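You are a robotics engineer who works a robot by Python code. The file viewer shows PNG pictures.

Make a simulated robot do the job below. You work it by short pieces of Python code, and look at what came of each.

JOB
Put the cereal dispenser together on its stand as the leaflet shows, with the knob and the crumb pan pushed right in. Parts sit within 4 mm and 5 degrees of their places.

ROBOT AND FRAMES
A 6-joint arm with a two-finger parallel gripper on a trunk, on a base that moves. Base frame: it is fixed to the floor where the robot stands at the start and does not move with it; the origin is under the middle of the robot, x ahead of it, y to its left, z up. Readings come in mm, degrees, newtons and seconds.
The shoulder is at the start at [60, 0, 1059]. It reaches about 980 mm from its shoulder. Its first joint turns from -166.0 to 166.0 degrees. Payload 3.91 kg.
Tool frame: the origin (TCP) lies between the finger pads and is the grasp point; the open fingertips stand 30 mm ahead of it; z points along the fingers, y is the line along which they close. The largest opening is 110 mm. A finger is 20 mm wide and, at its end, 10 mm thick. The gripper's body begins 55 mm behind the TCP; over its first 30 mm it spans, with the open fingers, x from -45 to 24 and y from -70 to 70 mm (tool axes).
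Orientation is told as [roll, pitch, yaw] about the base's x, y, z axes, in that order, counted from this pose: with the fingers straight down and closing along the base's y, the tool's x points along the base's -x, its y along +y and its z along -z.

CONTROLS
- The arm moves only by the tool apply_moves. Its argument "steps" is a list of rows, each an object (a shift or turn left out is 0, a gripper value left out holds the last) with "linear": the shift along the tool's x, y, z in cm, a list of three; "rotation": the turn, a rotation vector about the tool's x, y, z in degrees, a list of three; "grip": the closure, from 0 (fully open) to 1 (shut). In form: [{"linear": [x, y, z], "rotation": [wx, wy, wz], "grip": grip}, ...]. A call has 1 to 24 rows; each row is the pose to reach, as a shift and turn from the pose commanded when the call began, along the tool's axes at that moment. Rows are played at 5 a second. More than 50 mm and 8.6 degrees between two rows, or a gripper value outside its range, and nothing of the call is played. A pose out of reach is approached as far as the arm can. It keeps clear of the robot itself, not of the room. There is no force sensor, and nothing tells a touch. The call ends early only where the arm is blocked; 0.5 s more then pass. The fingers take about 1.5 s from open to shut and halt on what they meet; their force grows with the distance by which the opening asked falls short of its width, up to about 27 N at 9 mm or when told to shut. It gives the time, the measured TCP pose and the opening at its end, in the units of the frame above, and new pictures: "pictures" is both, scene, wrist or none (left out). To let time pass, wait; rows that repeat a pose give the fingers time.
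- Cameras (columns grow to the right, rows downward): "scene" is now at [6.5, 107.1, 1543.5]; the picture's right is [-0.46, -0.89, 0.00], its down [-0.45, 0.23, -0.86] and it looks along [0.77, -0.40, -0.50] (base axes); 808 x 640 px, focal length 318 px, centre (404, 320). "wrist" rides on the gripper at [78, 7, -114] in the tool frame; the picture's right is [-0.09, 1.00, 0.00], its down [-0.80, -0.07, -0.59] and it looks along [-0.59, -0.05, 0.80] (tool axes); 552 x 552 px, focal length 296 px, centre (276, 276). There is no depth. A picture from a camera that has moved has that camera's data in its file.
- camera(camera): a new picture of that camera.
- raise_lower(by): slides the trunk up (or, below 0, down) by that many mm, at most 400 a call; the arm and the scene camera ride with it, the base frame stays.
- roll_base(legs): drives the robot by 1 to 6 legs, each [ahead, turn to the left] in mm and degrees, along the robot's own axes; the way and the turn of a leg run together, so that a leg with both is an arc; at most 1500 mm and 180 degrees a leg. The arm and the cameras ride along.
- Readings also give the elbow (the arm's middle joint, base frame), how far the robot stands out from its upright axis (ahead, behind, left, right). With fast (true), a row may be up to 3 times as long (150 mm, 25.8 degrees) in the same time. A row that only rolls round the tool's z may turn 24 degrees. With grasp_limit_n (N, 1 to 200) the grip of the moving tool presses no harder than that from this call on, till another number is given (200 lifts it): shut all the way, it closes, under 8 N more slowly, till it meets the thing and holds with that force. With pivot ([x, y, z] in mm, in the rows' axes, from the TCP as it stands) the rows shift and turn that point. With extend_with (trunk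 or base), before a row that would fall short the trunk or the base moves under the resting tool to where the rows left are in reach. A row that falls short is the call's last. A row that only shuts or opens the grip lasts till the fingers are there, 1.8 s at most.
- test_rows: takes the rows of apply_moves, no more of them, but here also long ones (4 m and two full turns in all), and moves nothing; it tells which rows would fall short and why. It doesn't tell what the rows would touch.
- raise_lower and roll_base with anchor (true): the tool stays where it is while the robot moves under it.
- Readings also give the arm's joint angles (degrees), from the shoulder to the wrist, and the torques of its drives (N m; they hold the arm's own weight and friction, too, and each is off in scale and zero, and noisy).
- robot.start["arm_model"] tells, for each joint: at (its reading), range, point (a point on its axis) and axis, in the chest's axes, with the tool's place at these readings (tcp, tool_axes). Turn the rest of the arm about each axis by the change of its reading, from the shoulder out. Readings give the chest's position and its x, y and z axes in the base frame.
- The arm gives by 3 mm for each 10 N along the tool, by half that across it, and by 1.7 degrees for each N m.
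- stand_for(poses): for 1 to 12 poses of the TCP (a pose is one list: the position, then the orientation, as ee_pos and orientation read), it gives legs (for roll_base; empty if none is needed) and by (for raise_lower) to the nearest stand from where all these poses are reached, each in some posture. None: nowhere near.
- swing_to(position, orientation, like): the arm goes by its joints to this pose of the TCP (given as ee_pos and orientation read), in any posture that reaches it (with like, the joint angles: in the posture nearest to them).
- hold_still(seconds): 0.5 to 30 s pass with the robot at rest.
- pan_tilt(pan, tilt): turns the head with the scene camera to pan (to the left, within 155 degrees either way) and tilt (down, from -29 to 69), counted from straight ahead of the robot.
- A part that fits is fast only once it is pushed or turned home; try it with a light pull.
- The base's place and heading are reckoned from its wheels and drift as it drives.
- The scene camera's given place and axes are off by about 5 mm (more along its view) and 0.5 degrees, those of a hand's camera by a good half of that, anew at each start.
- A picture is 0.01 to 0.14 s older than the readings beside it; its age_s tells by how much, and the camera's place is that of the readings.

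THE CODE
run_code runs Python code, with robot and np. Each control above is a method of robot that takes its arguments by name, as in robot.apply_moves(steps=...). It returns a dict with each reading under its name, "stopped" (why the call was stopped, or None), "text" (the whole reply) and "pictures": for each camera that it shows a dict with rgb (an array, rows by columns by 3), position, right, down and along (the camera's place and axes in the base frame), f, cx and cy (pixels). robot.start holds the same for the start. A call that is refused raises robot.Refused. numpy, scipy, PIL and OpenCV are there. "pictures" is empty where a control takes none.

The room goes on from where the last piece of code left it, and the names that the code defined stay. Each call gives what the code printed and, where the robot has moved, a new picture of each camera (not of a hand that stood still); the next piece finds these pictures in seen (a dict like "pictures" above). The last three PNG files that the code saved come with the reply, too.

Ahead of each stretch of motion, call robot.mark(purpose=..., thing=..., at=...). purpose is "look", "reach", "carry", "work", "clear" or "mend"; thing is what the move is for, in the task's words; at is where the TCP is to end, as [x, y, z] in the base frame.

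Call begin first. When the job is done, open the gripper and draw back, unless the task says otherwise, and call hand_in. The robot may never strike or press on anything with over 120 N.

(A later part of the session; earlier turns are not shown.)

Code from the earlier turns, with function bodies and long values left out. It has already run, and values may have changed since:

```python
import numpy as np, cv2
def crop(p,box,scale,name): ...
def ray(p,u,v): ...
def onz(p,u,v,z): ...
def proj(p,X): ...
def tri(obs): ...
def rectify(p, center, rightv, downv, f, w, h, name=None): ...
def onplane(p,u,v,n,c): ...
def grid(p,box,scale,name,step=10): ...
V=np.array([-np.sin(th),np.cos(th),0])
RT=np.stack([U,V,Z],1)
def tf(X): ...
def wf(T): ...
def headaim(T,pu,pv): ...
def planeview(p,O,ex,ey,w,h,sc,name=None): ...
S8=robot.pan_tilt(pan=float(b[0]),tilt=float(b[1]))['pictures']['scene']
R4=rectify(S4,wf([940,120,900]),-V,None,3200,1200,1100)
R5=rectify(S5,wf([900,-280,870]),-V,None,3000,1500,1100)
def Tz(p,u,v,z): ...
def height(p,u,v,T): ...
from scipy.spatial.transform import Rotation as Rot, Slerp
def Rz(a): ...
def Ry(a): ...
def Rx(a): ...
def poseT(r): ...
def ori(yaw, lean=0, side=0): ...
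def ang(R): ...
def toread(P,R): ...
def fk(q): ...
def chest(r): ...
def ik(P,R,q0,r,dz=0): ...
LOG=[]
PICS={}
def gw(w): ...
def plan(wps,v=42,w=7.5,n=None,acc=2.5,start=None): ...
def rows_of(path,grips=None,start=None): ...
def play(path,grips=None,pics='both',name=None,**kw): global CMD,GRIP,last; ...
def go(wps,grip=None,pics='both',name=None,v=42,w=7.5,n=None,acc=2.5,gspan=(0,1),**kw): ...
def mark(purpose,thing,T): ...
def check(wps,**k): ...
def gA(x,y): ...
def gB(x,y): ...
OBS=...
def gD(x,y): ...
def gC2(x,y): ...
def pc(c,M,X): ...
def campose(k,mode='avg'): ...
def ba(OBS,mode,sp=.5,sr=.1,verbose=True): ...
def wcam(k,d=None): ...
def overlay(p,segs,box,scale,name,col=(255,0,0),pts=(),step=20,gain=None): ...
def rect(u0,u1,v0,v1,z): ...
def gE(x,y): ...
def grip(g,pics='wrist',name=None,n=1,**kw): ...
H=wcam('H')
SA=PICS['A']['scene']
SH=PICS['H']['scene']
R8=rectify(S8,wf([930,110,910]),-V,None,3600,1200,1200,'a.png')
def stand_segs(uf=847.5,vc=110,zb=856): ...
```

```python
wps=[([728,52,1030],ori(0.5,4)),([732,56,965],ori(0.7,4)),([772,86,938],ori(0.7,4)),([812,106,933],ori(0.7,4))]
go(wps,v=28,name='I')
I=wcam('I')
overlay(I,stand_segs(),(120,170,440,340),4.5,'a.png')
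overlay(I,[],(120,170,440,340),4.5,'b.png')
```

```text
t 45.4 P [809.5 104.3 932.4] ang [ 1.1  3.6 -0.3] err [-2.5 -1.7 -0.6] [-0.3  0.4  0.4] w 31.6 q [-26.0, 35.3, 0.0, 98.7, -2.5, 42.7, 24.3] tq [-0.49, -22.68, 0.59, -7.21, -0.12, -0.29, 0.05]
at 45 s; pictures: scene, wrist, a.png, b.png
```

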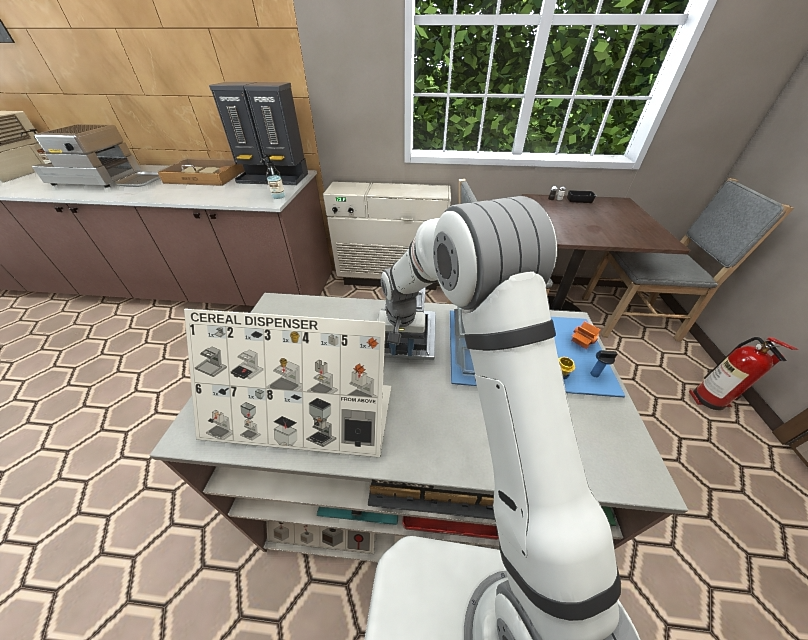

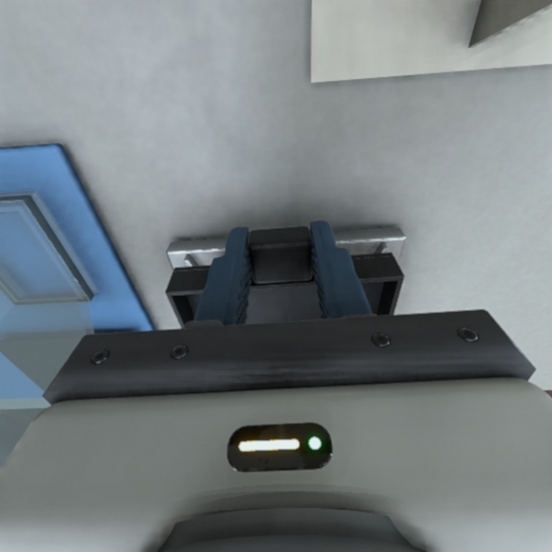

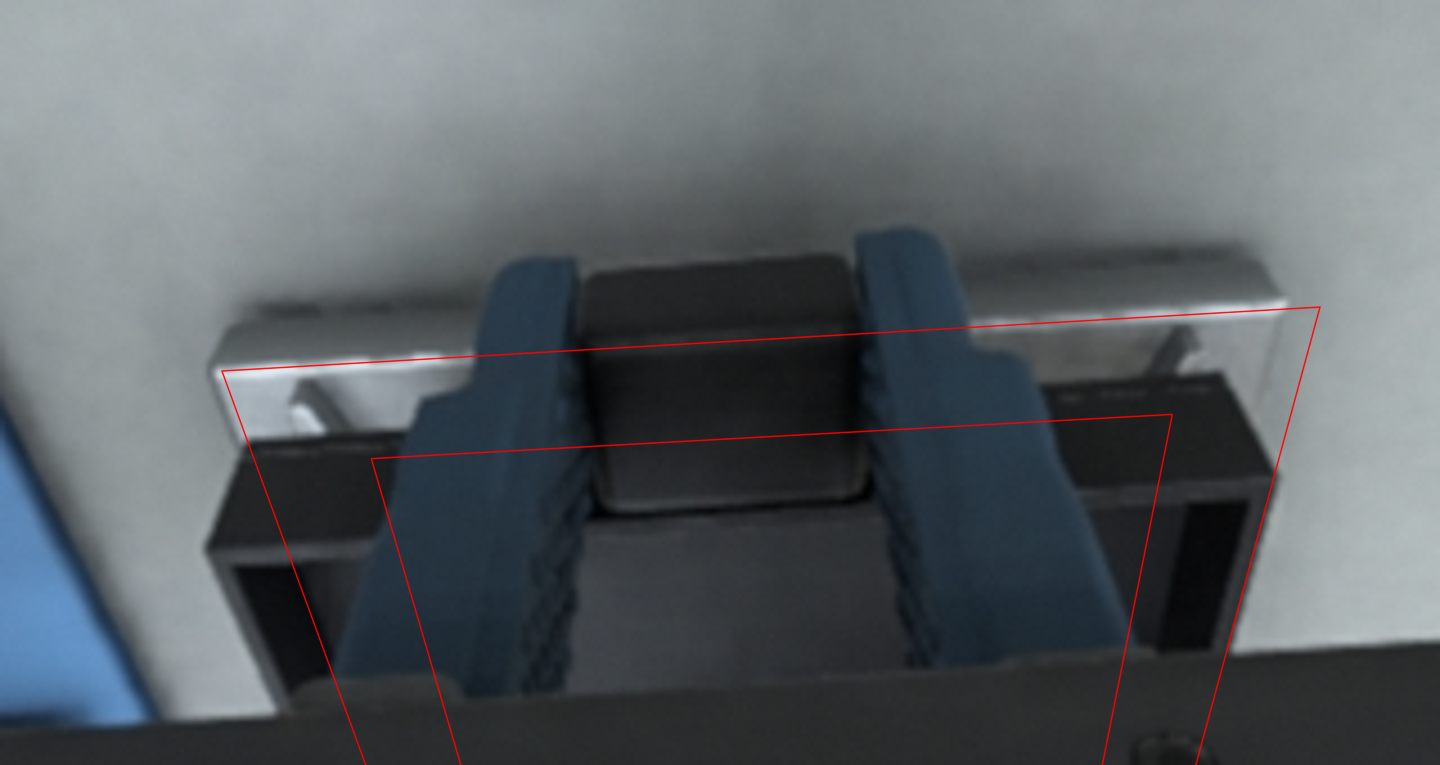

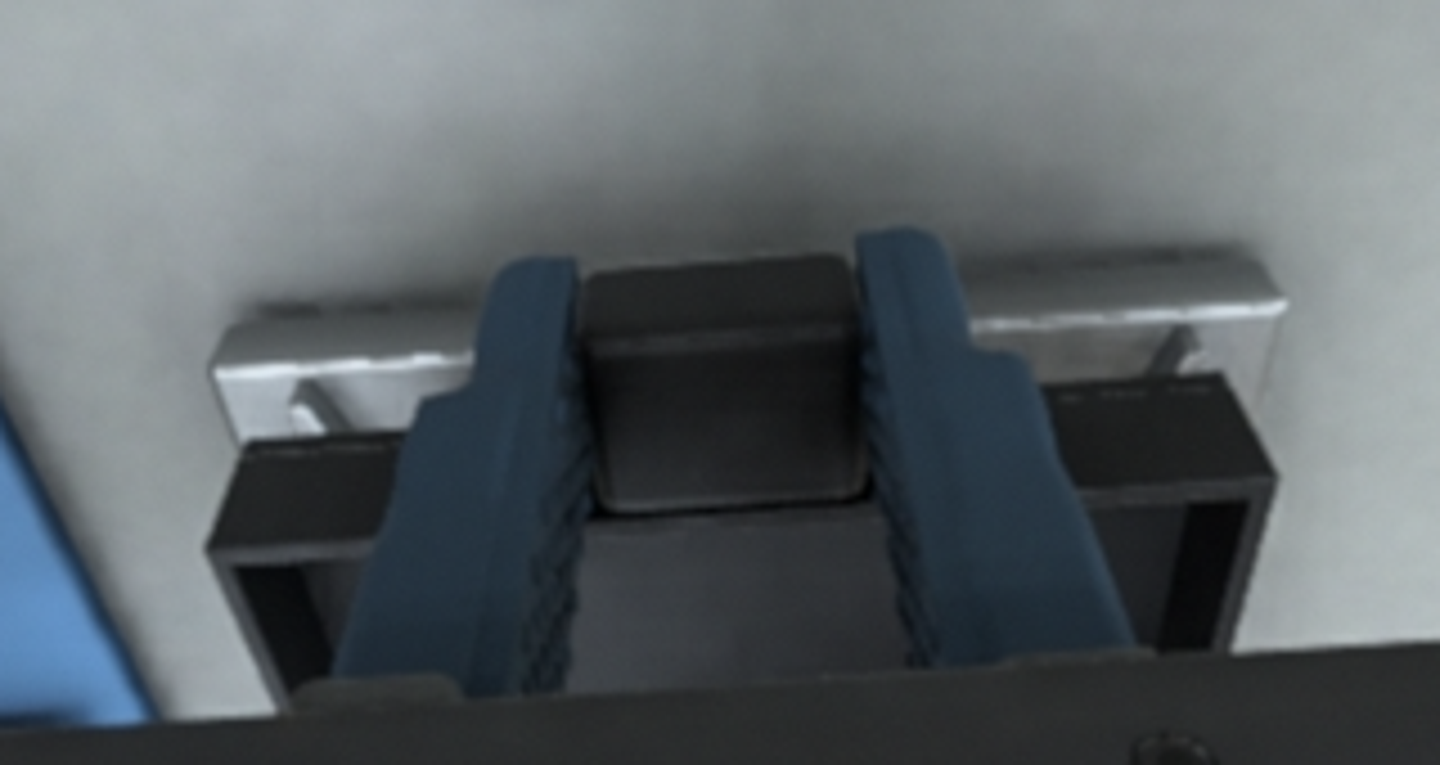

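```python
def gI(x,y): return (120+x/4.5,170+y/4.5)
def gH(x,y): return (320+x/12,195+y/12)
grid(I,(0,120,120,320),6,'a.png',10);grid(I,(290,30,490,110),6,'b.png',10);grid(H,(130,120,400,230),5,'c.png',10)
for z in (850,853,856):
    a=Tz(I,*gI(211,369),z);b=Tz(I,*gI(1290,300),z);c=Tz(I,*gI(302,379),z);d=Tz(I,*gI(1186,324),z)
    print(z,a,b,(a+b)/2,np.degrees(np.arctan2(-(b-a)[0],(b-a)[1])).round(2),c,d,(c+d)/2)
print(tri([(I,*gI(1290,300)),(H,*gH(995,338))])[0]@RT,tri([(I,*gI(1186,324)),(H,*gH(838,378))])[0]@RT)
print(campose('I')[0],ang(campose('I')[1]),campose('I','cam')[0],ang(campose('I','cam')[1]))
```

```text
850 [851.   15.4 850. ] [849.8 197.7 850. ] [850.4 106.5 850. ] 0.38 [854.2  30.4 850. ] [853.4 181.3 850. ] [853.8 105.8 850. ]
853 [849.   16.8 853. ] [847.8 196.3 853. ] [848.4 106.6 853. ] 0.38 [852.1  31.6 853. ] [851.3 180.1 853. ] [851.7 105.9 853. ]
856 [847.   18.3 856. ] [845.8 194.9 856. ] [846.4 106.6 856. ] 0.38 [850.   32.9 856. ] [849.3 178.9 856. ] [849.7 105.9 856. ]
[827.4 180.7 884.3] [848.  177.3 857.4]
[810.3 104.8 932.6] [ 1.1  3.6 -0.2] [811.1 105.3 932.8] [ 1.1  3.6 -0.2]
at 45 s; pictures: a.png, b.png, c.png
```

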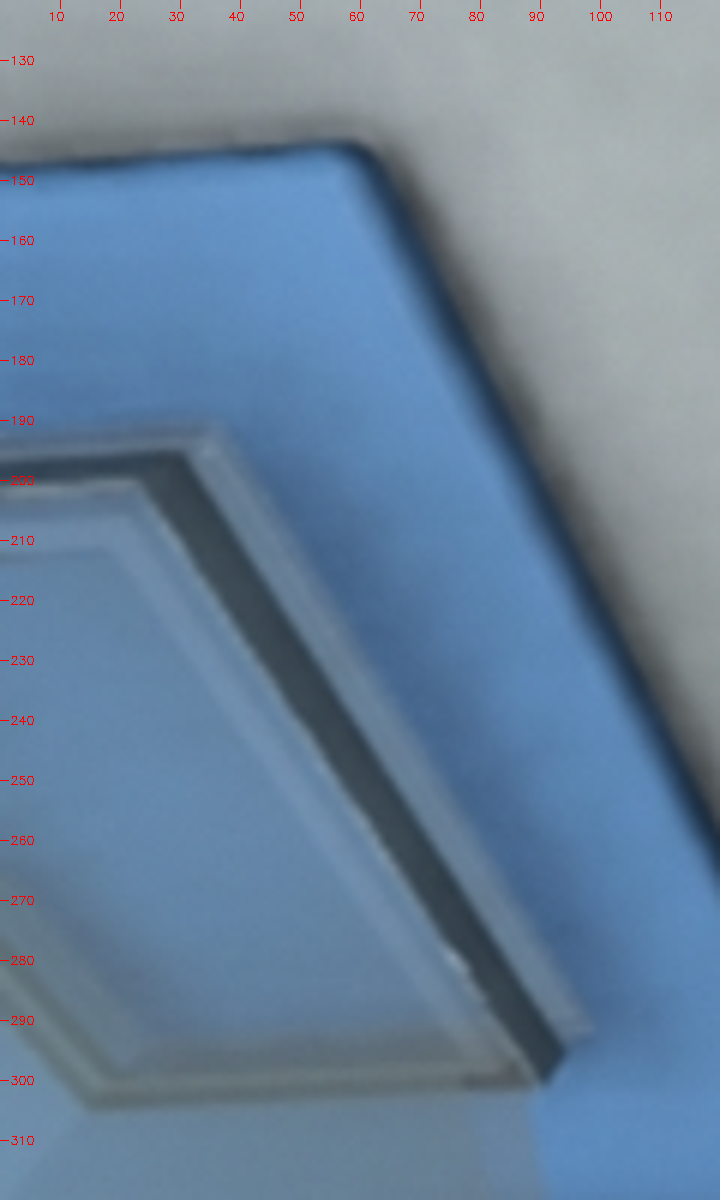

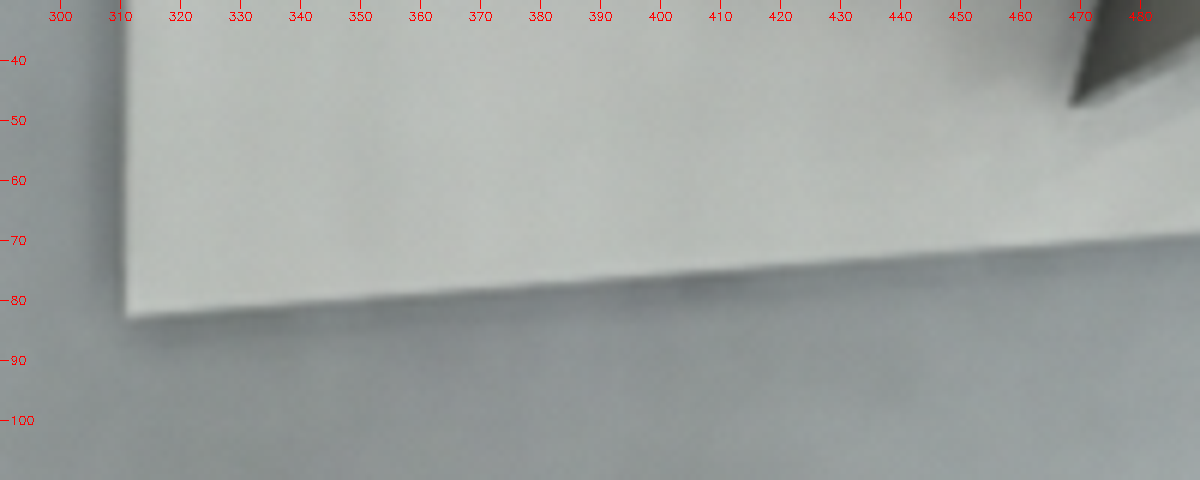

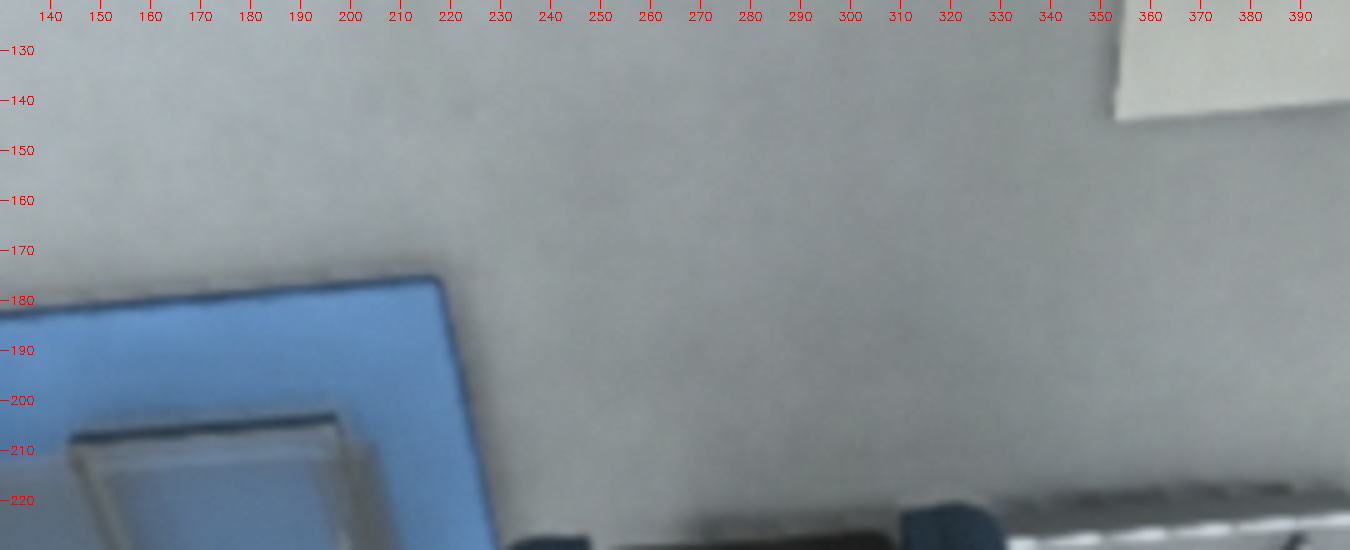

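```python
OBS['mat_fl']=[('H',(217.5,176.3)),('I',(57.5,145.3))]
OBS['foot']=[('H',(353.1,144.3)),('I',(310.9,83.0))]
OBS['strut']=[('H',(1209/2.8,355/2.8)),('I',(468.2,47.9))]
OBS['st_fl']=[('H',gH(995,338)),('I',gI(1290,300))]
OBS['rail_l']=[('H',gH(838,378)),('I',gI(1186,324))]
OBS['hop_tfr']=[('A',gA(1281,487)),('H',(68/2.8,794/2.8))]
OBS['hou_tfl']=[('A',gA(1161,252)),('H',(158/2.8,643/2.8))]
OBS['hou_bfl']=[('A',gA(975,196)),('H',(270/2.8,534/2.8))]
cal=ba(OBS,'avg',.7,.15);CC,MC=cal[0],cal[1]
for l in LOG[-4:]: print(l['chest position'],l['chest axes'],l['robot x, y, heading'])
```

```text
avg cost 25.1 dc [ 1.2 -2.5  3.1] dr [0.12, 0.22, -0.02] hw -0.7 sd [0.59, 0.5, 0.49, 0.2, 0.16, 0.11]
[ 0.2  0.2  0.2  0.8 -0.4 -0.3 -0.5  0.1 -0.6  0.4 -0.4 -0.4  0.7 -0.2
  0.5 -0.2 -0.4  0.2 -0.  -0.5]
pan_nl [ 880.9 -203.4  869.1]
pan_nr [ 881.8 -330.6  869.3]
pan_fr [1009.1 -330.8  867.5]
tab_l [1035.1 -252.2  867.1]
tab_r [1034.5 -281.4  869.3]
mat_fr [ 770.6 -468.5  844.6]
hou_tfr [ 786.8 -262.7  936.2]
spout_top [ 828.6 -325.3  891.8]
lid_nr [ 939.  -188.6  858.5]
pan_fl [1008.3 -202.3  866.5]
pan_flb [1008.5 -202.5  847.3]
pan_frb [1009.5 -330.1  848.5]
lid_fr [1058.4 -186.1  851.6]
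mat_fl [770.9 -31.4 844. ]
foot [749.3 126.  839.6]
strut [739.6 211.6 834.6]
st_fl [845.9 194.2 855.7]
rail_l [853.6 180.7 849.4]
hop_tfr [ 800.5 -191.4  989. ]
hou_tfl [ 775.4 -179.2  934.2]
hou_bfl [ 775.  -180.3  846.3]
{'A': [-0.38, 0.33, -0.33, -0.03, -0.02, -0.03], 'B': [0.67, 0.07, -0.29, 0.08, -0.04, 0.02], 'C': [-0.12, -0.01, 0.0, -0.04, -0.0, 0.06], 'D': [-0.43, -0.12, 0.19, 0.01, 0.05, 0.04], 'E': [0.19, -0.29, -0.07, -0.01, -0.02, -0.01], 'H': [0.16, 0.55, 0.81, 0.01, 0.01, 0.12], 'I': [-0.05, -0.52, -0.23, -0.04, 0.01, -0.04]}
[179.4, -181.5, 1062.2] [[0.9335, -0.3586, -0.0003], [0.3586, 0.9335, 0.0], [0.0003, -0.0001, 1.0]] [180.5, -178.2, -21.1]
[179.2, -181.4, 1062.2] [[0.9335, -0.3586, -0.0002], [0.3586, 0.9335, 0.0], [0.0002, 0.0, 1.0]] [180.5, -178.2, -21.1]
[179.1, -181.3, 1062.2] [[0.9335, -0.3586, 0.0], [0.3586, 0.9335, -0.0001], [0.0, 0.0, 1.0]] [180.5, -178.2, -21.1]
[179.3, -181.4, 1062.2] [[0.9335, -0.3586, -0.0003], [0.3586, 0.9335, -0.0001], [0.0003, 0.0, 1.0]] [180.5, -178.1, -21.1]
at 45 s; pictures: none, as the robot has not moved
```

```python
del OBS['hop_tfr']
cal=ba(OBS,'avg',.7,.15,False);CC,MC=cal[0],cal[1]
I=wcam('I')
a=Tz(I,*gI(211,369),854.5);b=Tz(I,*gI(1290,300),854.5);c=Tz(I,*gI(302,379),854.5);d=Tz(I,*gI(1186,324),854.5);print(a,b,(a+b)/2,(c+d)/2,np.degrees(np.arctan2(-(b-a)[0],(b-a)[1])))
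F=wcam('F');a,b=[Tz(F,*gE(*q),867.5) for q in [(183,685),(1134,624)]];print((a+b)/2,np.degrees(np.arctan2((b-a)[0],-(b-a)[1])))
CMD=list(campose('I'))
go([([810.5,106.2,910],ori(1.0,4.6,0.2)),([810.5,106.2,889.5],ori(1.0,4.6,0.2))],v=12,name='J')
J=wcam('J')
def diffpic(k1,k2,box,scale,name):
    a=PICS[k1]['wrist']['rgb'];b=PICS[k2]['wrist']['rgb']
    ga=cv2.cvtColor(a,cv2.COLOR_RGB2GRAY);gb=cv2.cvtColor(b,cv2.COLOR_RGB2GRAY)
    im=np.stack([ga,gb,gb],-1);im=(255*(im/255.)**.6).astype(np.uint8);crop(im,box,scale,name)
diffpic('I','J',(120,170,440,340),4.5,'a.png')
rectify(PICS['J']['scene'],wf([880,100,880]),-V,None,3000,900,800,'b.png');
```

```text
avg cost 14.9 dc [ 1.1 -2.7  3. ] dr [0.16, 0.27, 0.07] hw -0.7 sd [0.59, 0.5, 0.49, 0.21, 0.16, 0.11]
[848.1  17.6 854.5] [847.  195.7 854.5] [847.5 106.6 854.5] [850.8 105.9 854.5] 0.3539404329980598
[1008.8 -268.4  867.5] 3.2090054034184194
t 47.2 P [810.8 107.4 889.8] ang [0.6 4.9 0.3] err [0.3 1.2 0.3] [ 0.1 -0.3 -0.3] w 31.6 q [-26.2, 38.8, 0.0, 100.3, -2.7, 36.3, 25.2] tq [-0.39, -22.68, 0.31, -6.67, 0.12, -0.39, -0.04]
at 47 s; pictures: scene, wrist, a.png, b.png
```

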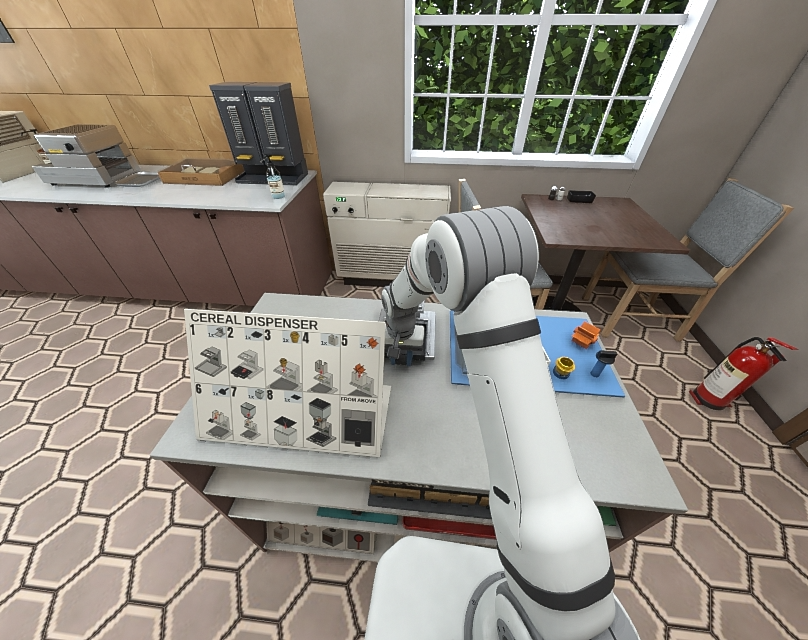

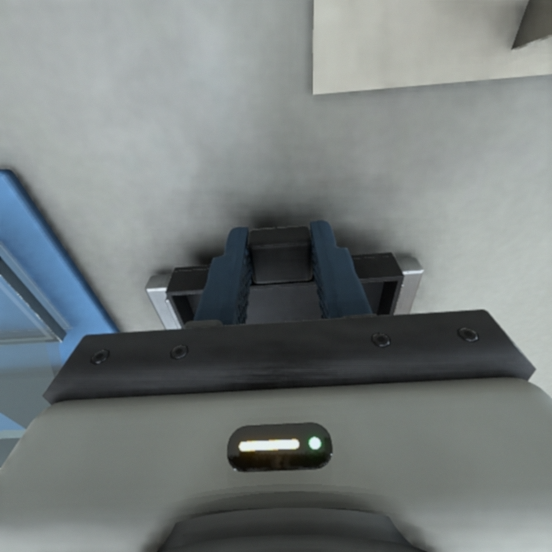

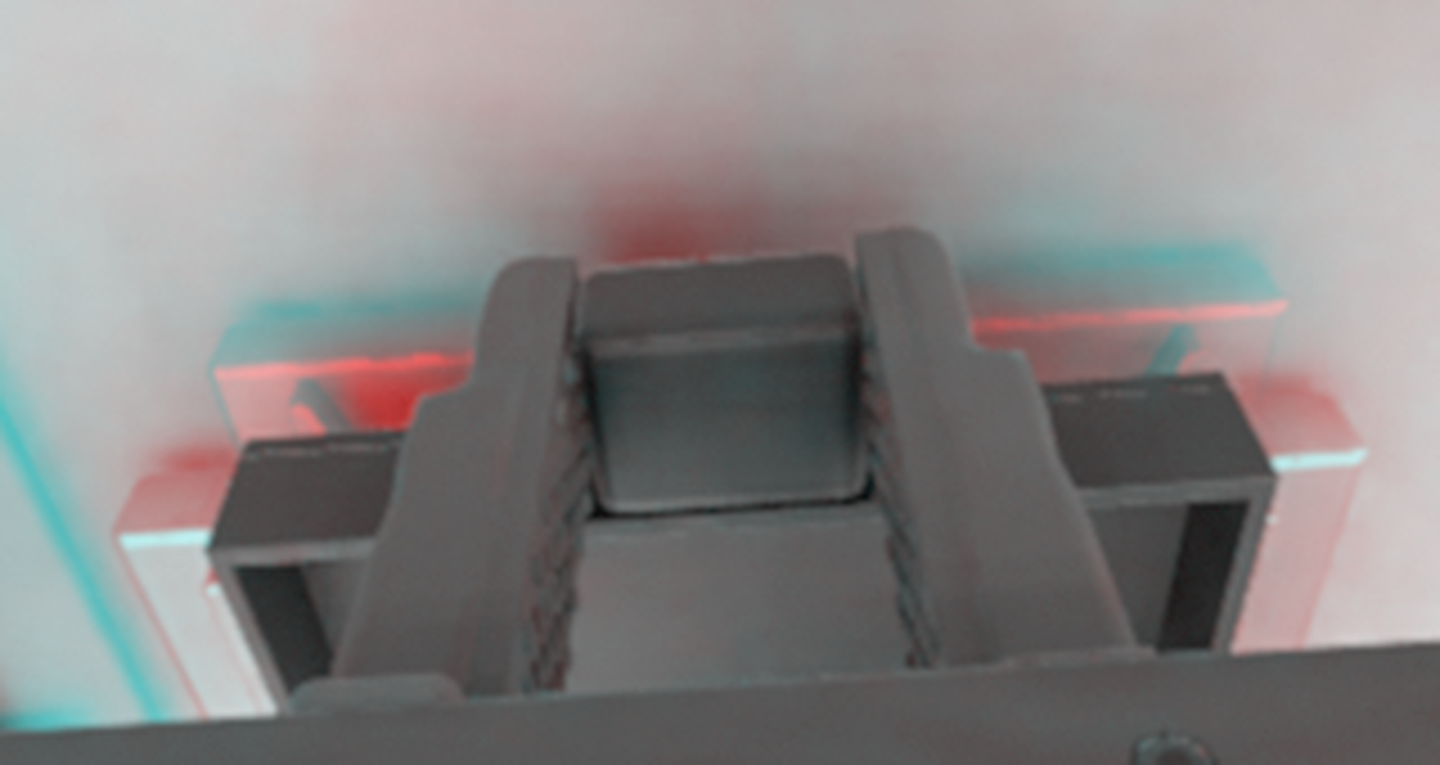

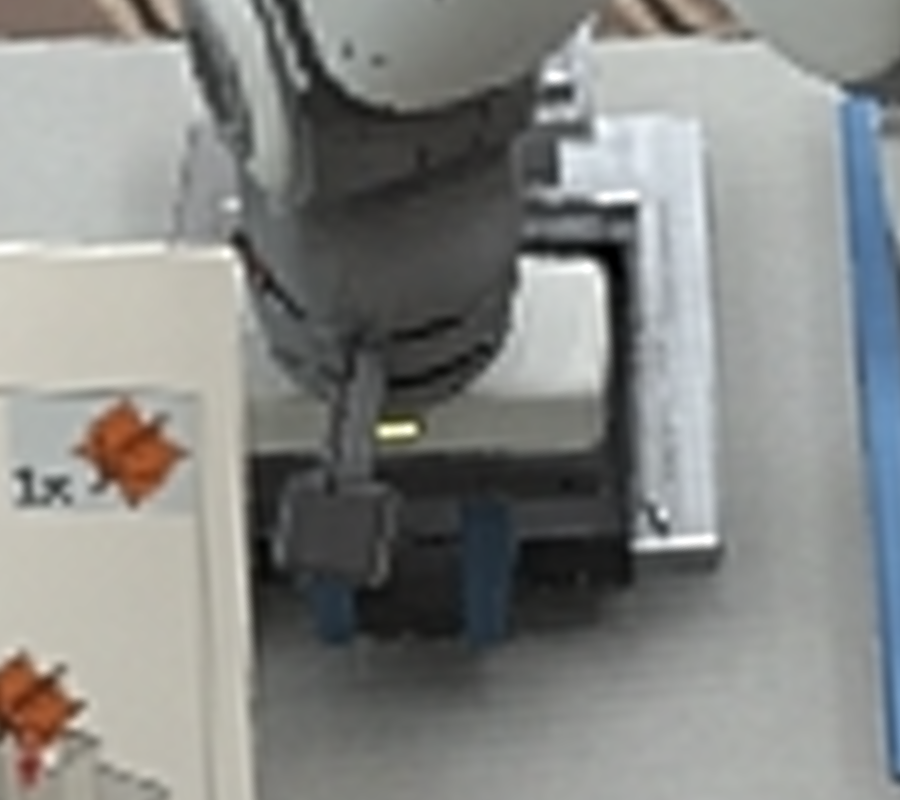

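```python
OBS['st_fl']+=[('J',gI(1368,452))];OBS['st_fr']=[('I',gI(211,369)),('J',gI(113,536))]
grid(J,(290,40,540,120),5,'c.png',10)
print([Tz(J,*gI(*q),854.5) for q in [(113,536),(1368,452)]],tri([(I,*gI(211,369)),(J,*gI(113,536))])[0]@RT,tri([(I,*gI(1290,300)),(J,*gI(1368,452))])[0]@RT,campose('J')[0])
mark('work','crumb pan',[845,106.4,889])
go([([841,106.3,889.2],ori(1.0,4.6,0.2))],v=7,name='K')
K=wcam('K')
diffpic('J','K',(120,170,440,340),4.5,'a.png')
rectify(PICS['K']['scene'],wf([880,100,880]),-V,None,3000,900,800,'b.png');
```

```text
[array([847. ,  18.5, 854.5]), array([846.8, 194.6, 854.5])] [851.5  15.1 849.4] [848.6 196.3 852.4] [810.5 107.3 889.9]
t 49.0 P [843.  107.2 890.1] ang [0.6 4.9 0.3] err [2.  0.9 0.9] [ 0.1 -0.3 -0.3] w 31.3 q [-25.0, 41.9, 0.0, 94.0, -2.4, 39.5, 23.7] tq [-0.48, -23.32, 0.49, -7.45, -0.01, -0.2, 0.0]
at 49 s; pictures: scene, wrist, c.png, a.png, b.png
```

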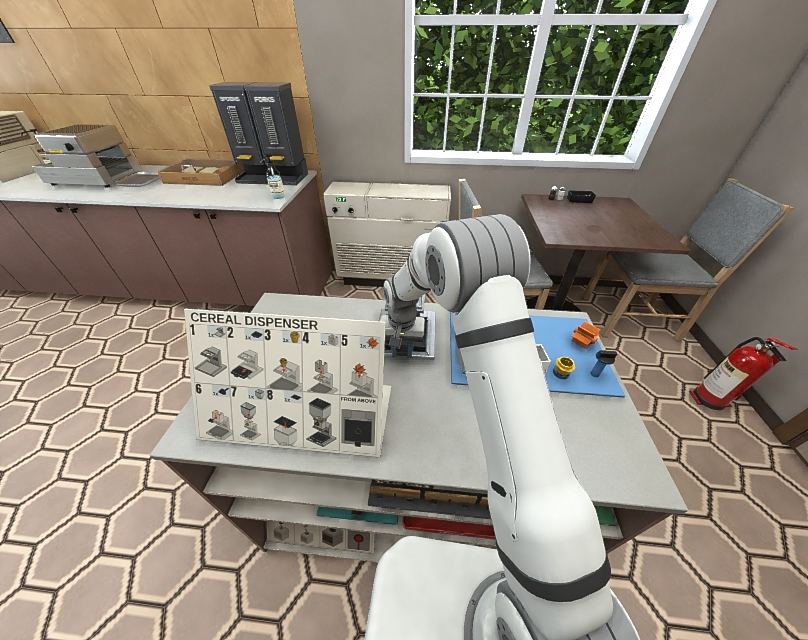

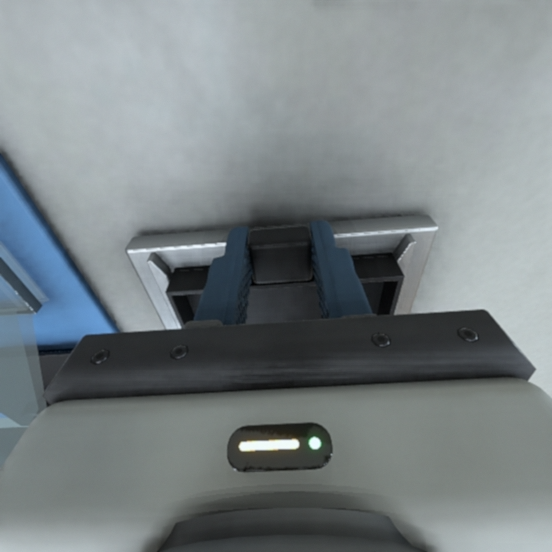

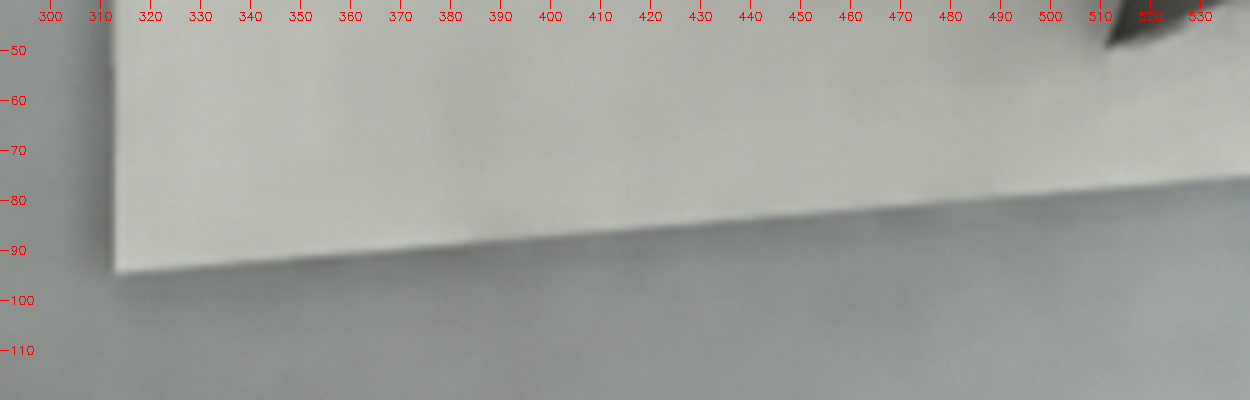

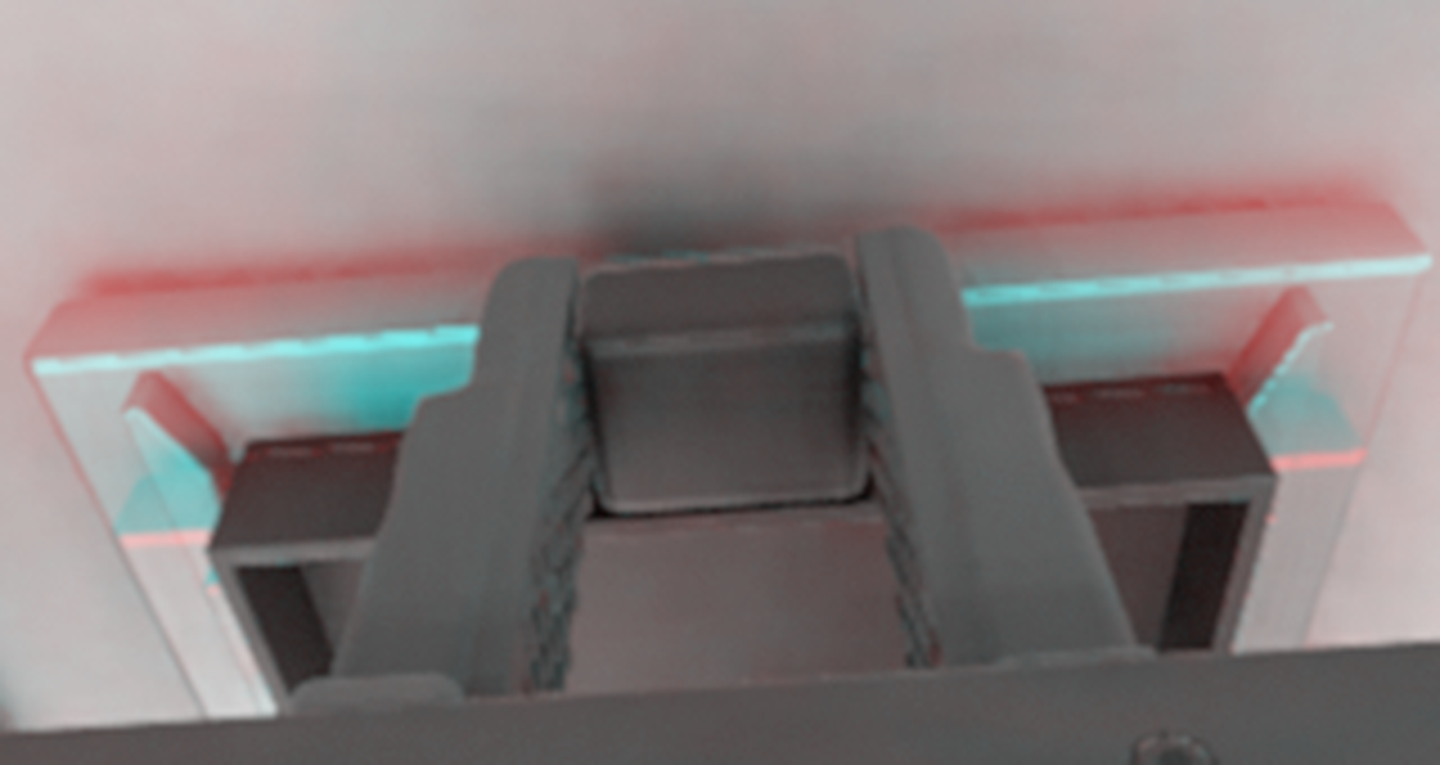

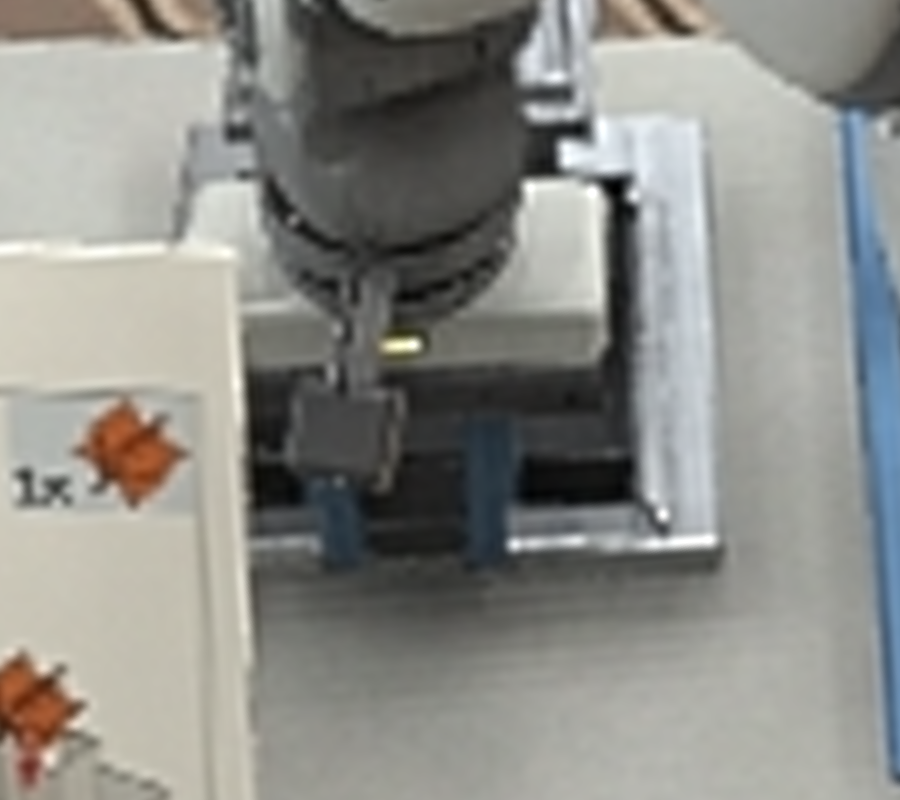

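```python
OBS['st_fl']+=[('K',gI(1434,259))];OBS['st_fr']+=[('K',gI(25,363))]
OBS['rail_l']+=[('K',gI(1304,284))];OBS['rail_r']=[('I',gI(302,379)),('K',gI(146,368))]
OBS['foot']+=[('J',(312.8,94.7))];OBS['strut']+=[('J',(510.7,50.1))]
cal=ba(OBS,'avg',.7,.15);CC,MC=cal[0],cal[1]
K=wcam('K',cal[2]['K'])
print([Tz(K,*gI(*q),z) for z in (853,855) for q in [(247,444),(1222,373)]],[Tz(K,*gI(*q),875) for q in [(206,549),(1277,476)]],campose('K')[0])
```

```text
avg cost 18.6 dc [ 1.2 -2.8  3.1] dr [0.12, 0.31, 0.08] hw -0.7 sd [0.54, 0.48, 0.48, 0.19, 0.15, 0.11]
[ 0.2  0.   0.2  0.6 -0.3 -0.1 -0.4  0.2 -0.6  0.3 -0.4 -0.5  0.8 -0.1
  0.6 -0.1 -0.4  0.1 -0.  -0.4]
pan_nl [ 881.1 -203.4  869. ]
pan_nr [ 882.  -330.5  869.4]
pan_fr [1009.2 -330.7  867.9]
tab_l [1035.3 -252.2  867.5]
tab_r [1034.7 -281.5  869.6]
mat_fr [ 770.7 -468.7  844.1]
hou_tfr [ 787.1 -262.6  936.2]
spout_top [ 828.8 -325.3  891.8]
lid_nr [ 939.3 -188.7  858.8]
pan_fl [1008.4 -202.4  866.5]
pan_flb [1008.6 -202.6  847.4]
pan_frb [1009.7 -330.1  848.9]
lid_fr [1058.6 -186.3  851.7]
mat_fl [770.7 -30.4 844.2]
foot [749.5 126.7 839.7]
strut [740.  212.4 834.9]
st_fl [849.6 196.8 851.5]
rail_l [847.  177.4 859.4]
hou_tfl [ 775.8 -178.6  933.4]
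hou_bfl [ 775.4 -179.5  845. ]
st_fr [851.4  15.1 849.8]
rail_r [854.8  29.8 848.6]
{'A': [-0.29, 0.17, 0.11, -0.03, 0.05, -0.06], 'B': [0.62, 0.09, -0.32, 0.09, -0.03, 0.03], 'C': [-0.15, 0.09, 0.06, -0.02, 0.0, 0.05], 'D': [-0.4, -0.04, 0.2, 0.02, 0.05, 0.04], 'E': [0.22, -0.31, -0.02, -0.02, -0.02, -0.01], 'H': [0.11, 0.48, 0.17, 0.11, -0.06, 0.08], 'I': [0.12, -0.14, -0.18, -0.0, -0.01, -0.12], 'J': [-0.31, -0.04, 0.41, -0.01, 0.0, 0.07], 'K': [0.11, -0.28, -0.44, -0.02, 0.01, 0.01]}
[array([865.3,  41.4, 853. ]), array([864.5, 172.9, 853. ]), array([863.7,  42.4, 855. ]), array([863., 172., 855.])] [array([863.8,  42.1, 875. ]), array([863.4, 172.4, 875. ])] [842.  107.6 890.9]
at 49 s; pictures: none, as the robot has not moved
```

```python
go([([841.5,106.0,885.8],ori(1.0,4.5,0.2)),([848.5,106.0,885.8],ori(1.0,4.5,0.2))],v=3,name='L')
L=wcam('L')
diffpic('K','L',(110,170,450,340),4.5,'a.png')
overlay(L,[],(110,170,450,340),4.5,'b.png',gain=.7)
print(campose('L')[0],ang(campose('L')[1]))
```

```text
t 50.4 P [843.4 106.1 890.6] ang [0.5 4.8 0.2] err [-5.1  0.1  4.8] [ 0.  -0.3 -0.4] w 31.5 q [-24.9, 42.3, 0.0, 93.3, -2.4, 39.9, 23.6] tq [4.08, -21.32, 0.81, -10.88, -0.94, -2.82, -0.13]
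[843.5 106.5 890.7] [0.6 4.8 0.3]
at 50 s; pictures: scene, wrist, a.png, b.png
```

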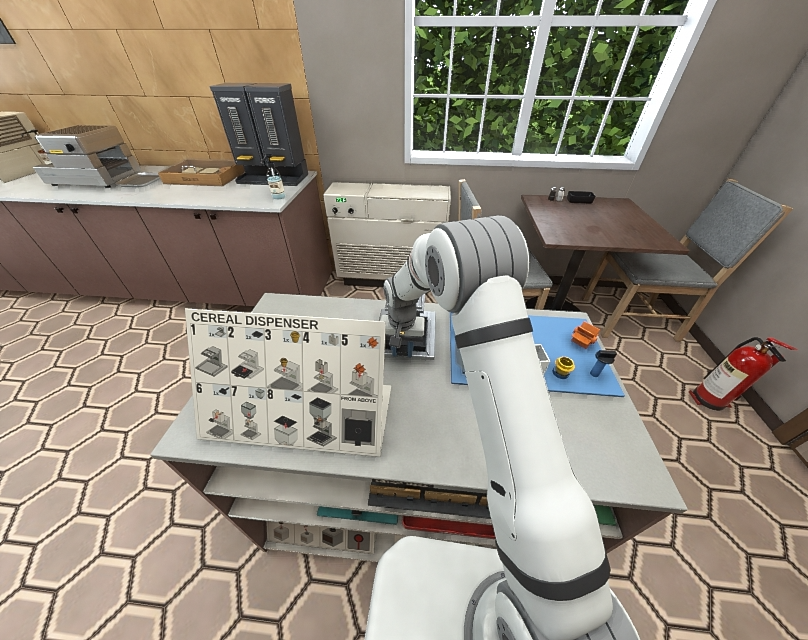

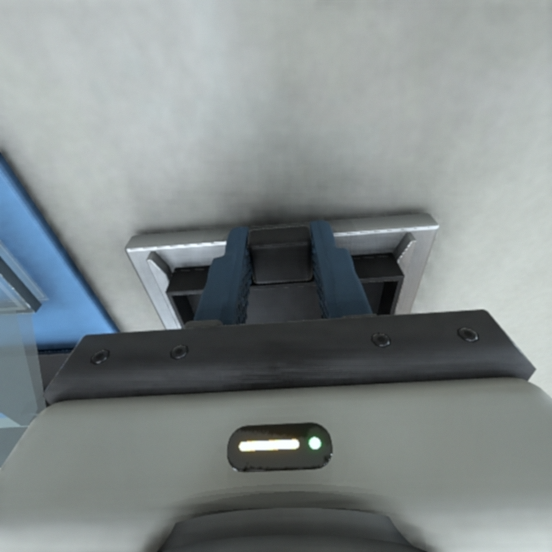

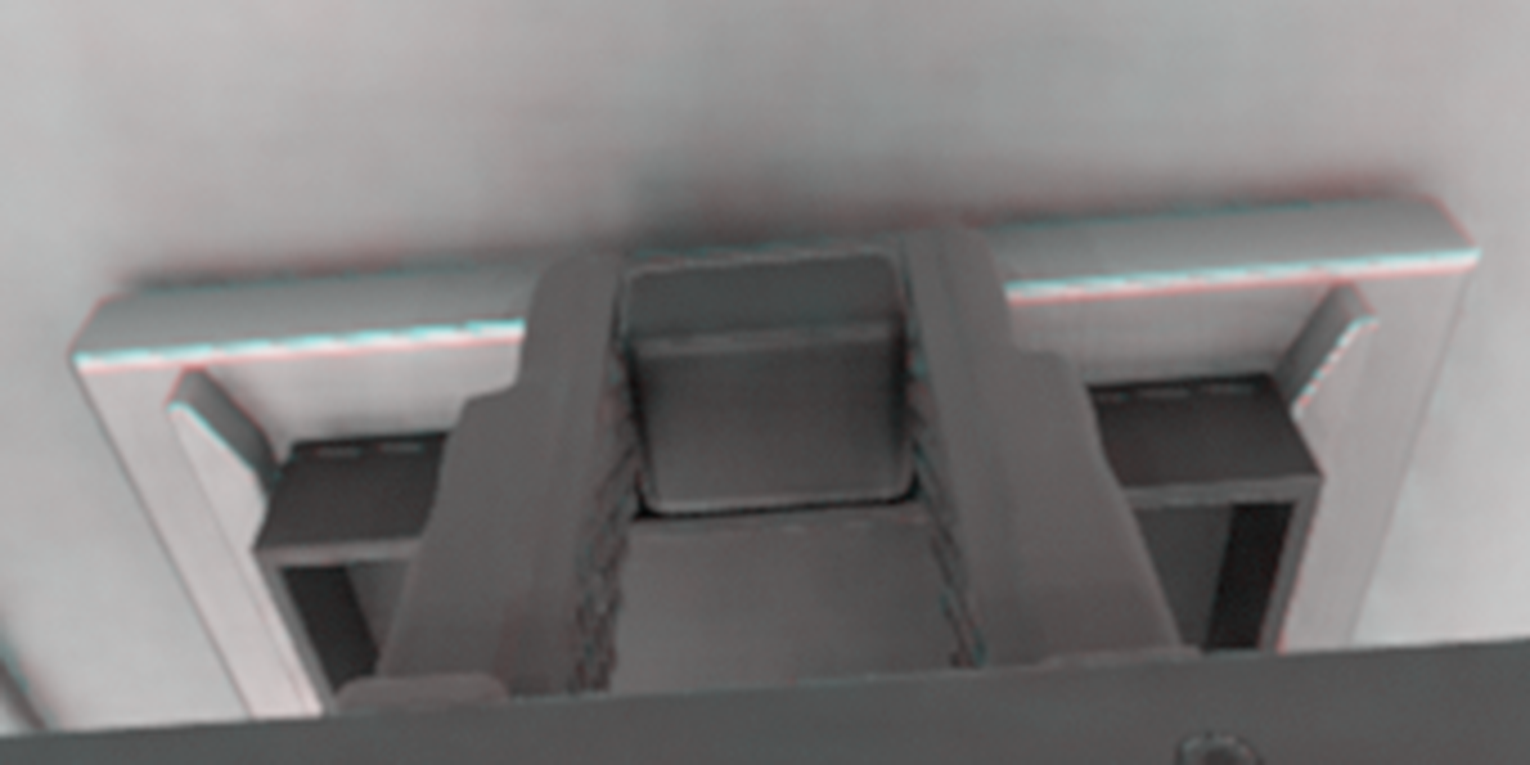

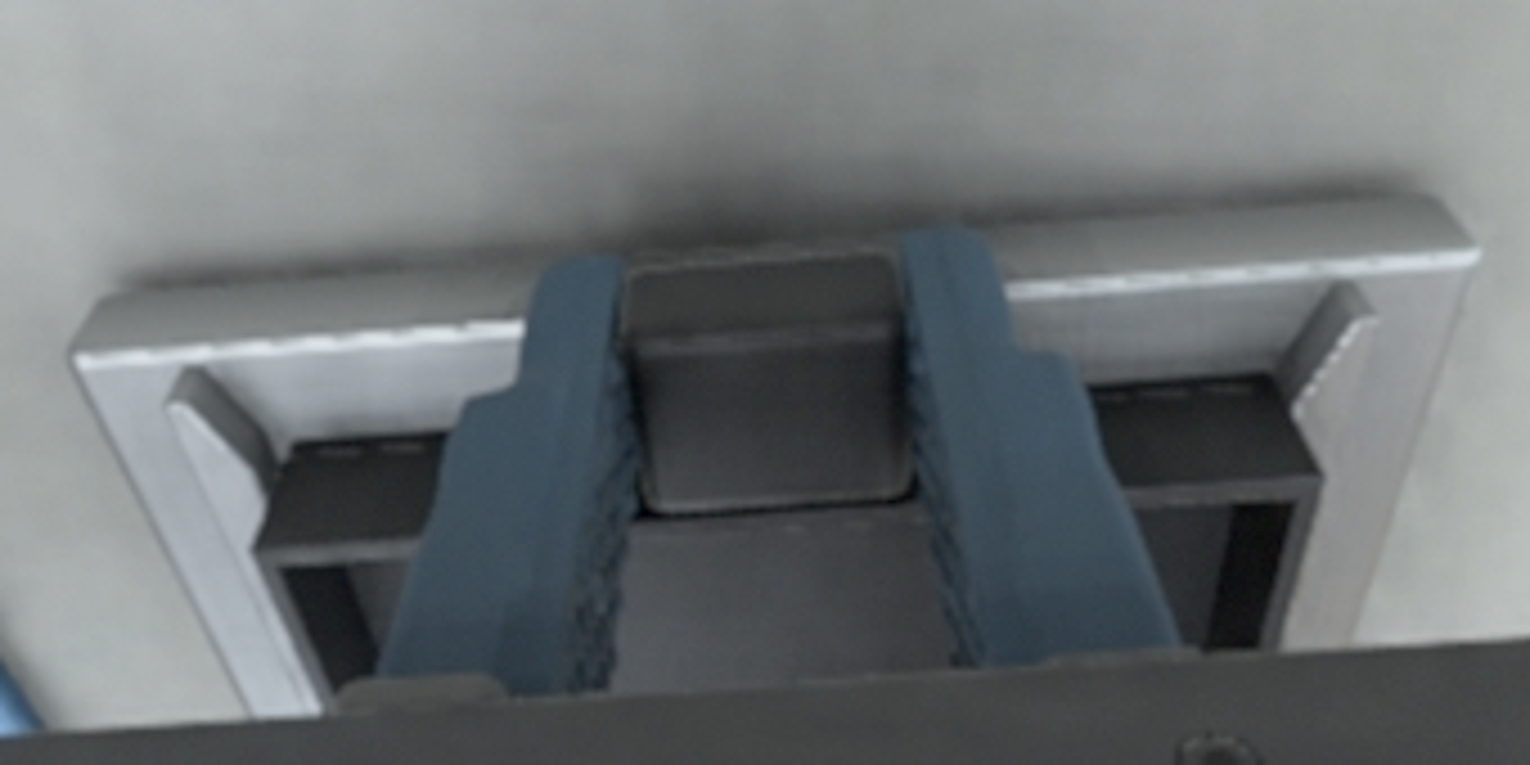

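```python
def wrench(r,r0):
    q=r['joint angles'];c,C=chest(r);p,Rr,_=fk(q);Jm=[];idx=[0,1,3,4,5,6]
    for i in idx:
        q2=np.array(q,float);q2[i]+=.01;p2,R2,_=fk(q2)
        Jm.append(np.r_[C@(p2-p)/1000,C@Rot.from_matrix(R2@Rr.T).as_rotvec()]/np.radians(.01))
    Jm=np.array(Jm);dt=(np.array(r['joint torques'])-r0['joint torques'])[idx]
    sg=np.array([.35,.7,.5,.1,.1,.06])
    A=np.vstack([Jm/sg[:,None],np.diag([1/100]*3+[1/.5]*3)]);x=np.linalg.lstsq(A,np.r_[-dt/sg,np.zeros(6)],rcond=None)[0]
    return 'F',x[:3].round(1).tolist(),'M',x[3:].round(2).tolist()
print(wrench(PICS['L']['r'],PICS['K']['r']))
go([([849,106.0,889.3],ori(1.0,4.5,0.2))],n=2,name='M')
print(wrench(PICS['M']['r'],PICS['K']['r']),campose('M')[0])
def shift(k1,k2,box):
    a=cv2.cvtColor(PICS[k1]['wrist']['rgb'],cv2.COLOR_RGB2GRAY).astype(np.float32);b=cv2.cvtColor(PICS[k2]['wrist']['rgb'],cv2.COLOR_RGB2GRAY).astype(np.float32)
    x0,y0,x1,y1=box;W=np.array([[1,0,x0],[0,1,y0]],np.float32)
    try: cc,W=cv2.findTransformECC(a[y0:y1,x0:x1].copy(),b,W,cv2.MOTION_TRANSLATION,(3,100,1e-5),None,1)
    except Exception as e: return None
    return (W[:,2]-[x0,y0]).round(2).tolist()
for k in 'LM': print(k,shift('K',k,(120,228,165,266)),shift('K',k,(400,208,445,250)),shift('K',k,(166,268,195,310)))
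diffpic('K','M',(110,170,450,340),4.5,'a.png')
```

```text
('F', [-14.8, 2.4, 7.4], 'M', [-0.34, 0.03, -0.15])
t 50.9 P [843.5 106.  890.7] ang [0.5 4.6 0.2] err [-5.5  0.   1.4] [ 0.  -0.1 -0.4] w 31.5 q [-24.9, 42.3, 0.0, 93.3, -2.3, 40.1, 23.6] tq [3.72, -25.44, 0.45, -12.73, -0.97, -2.58, -0.14]
('F', [-13.7, 2.2, -0.2], 'M', [-0.19, -0.08, -0.15]) [842.7 106.1 890.7]
L [-0.39, -1.18] [0.51, -1.32] [0.14, 0.01]
M [-0.25, -1.12] [0.64, -1.33] [0.18, 0.06]
at 51 s; pictures: scene, wrist, a.png
```

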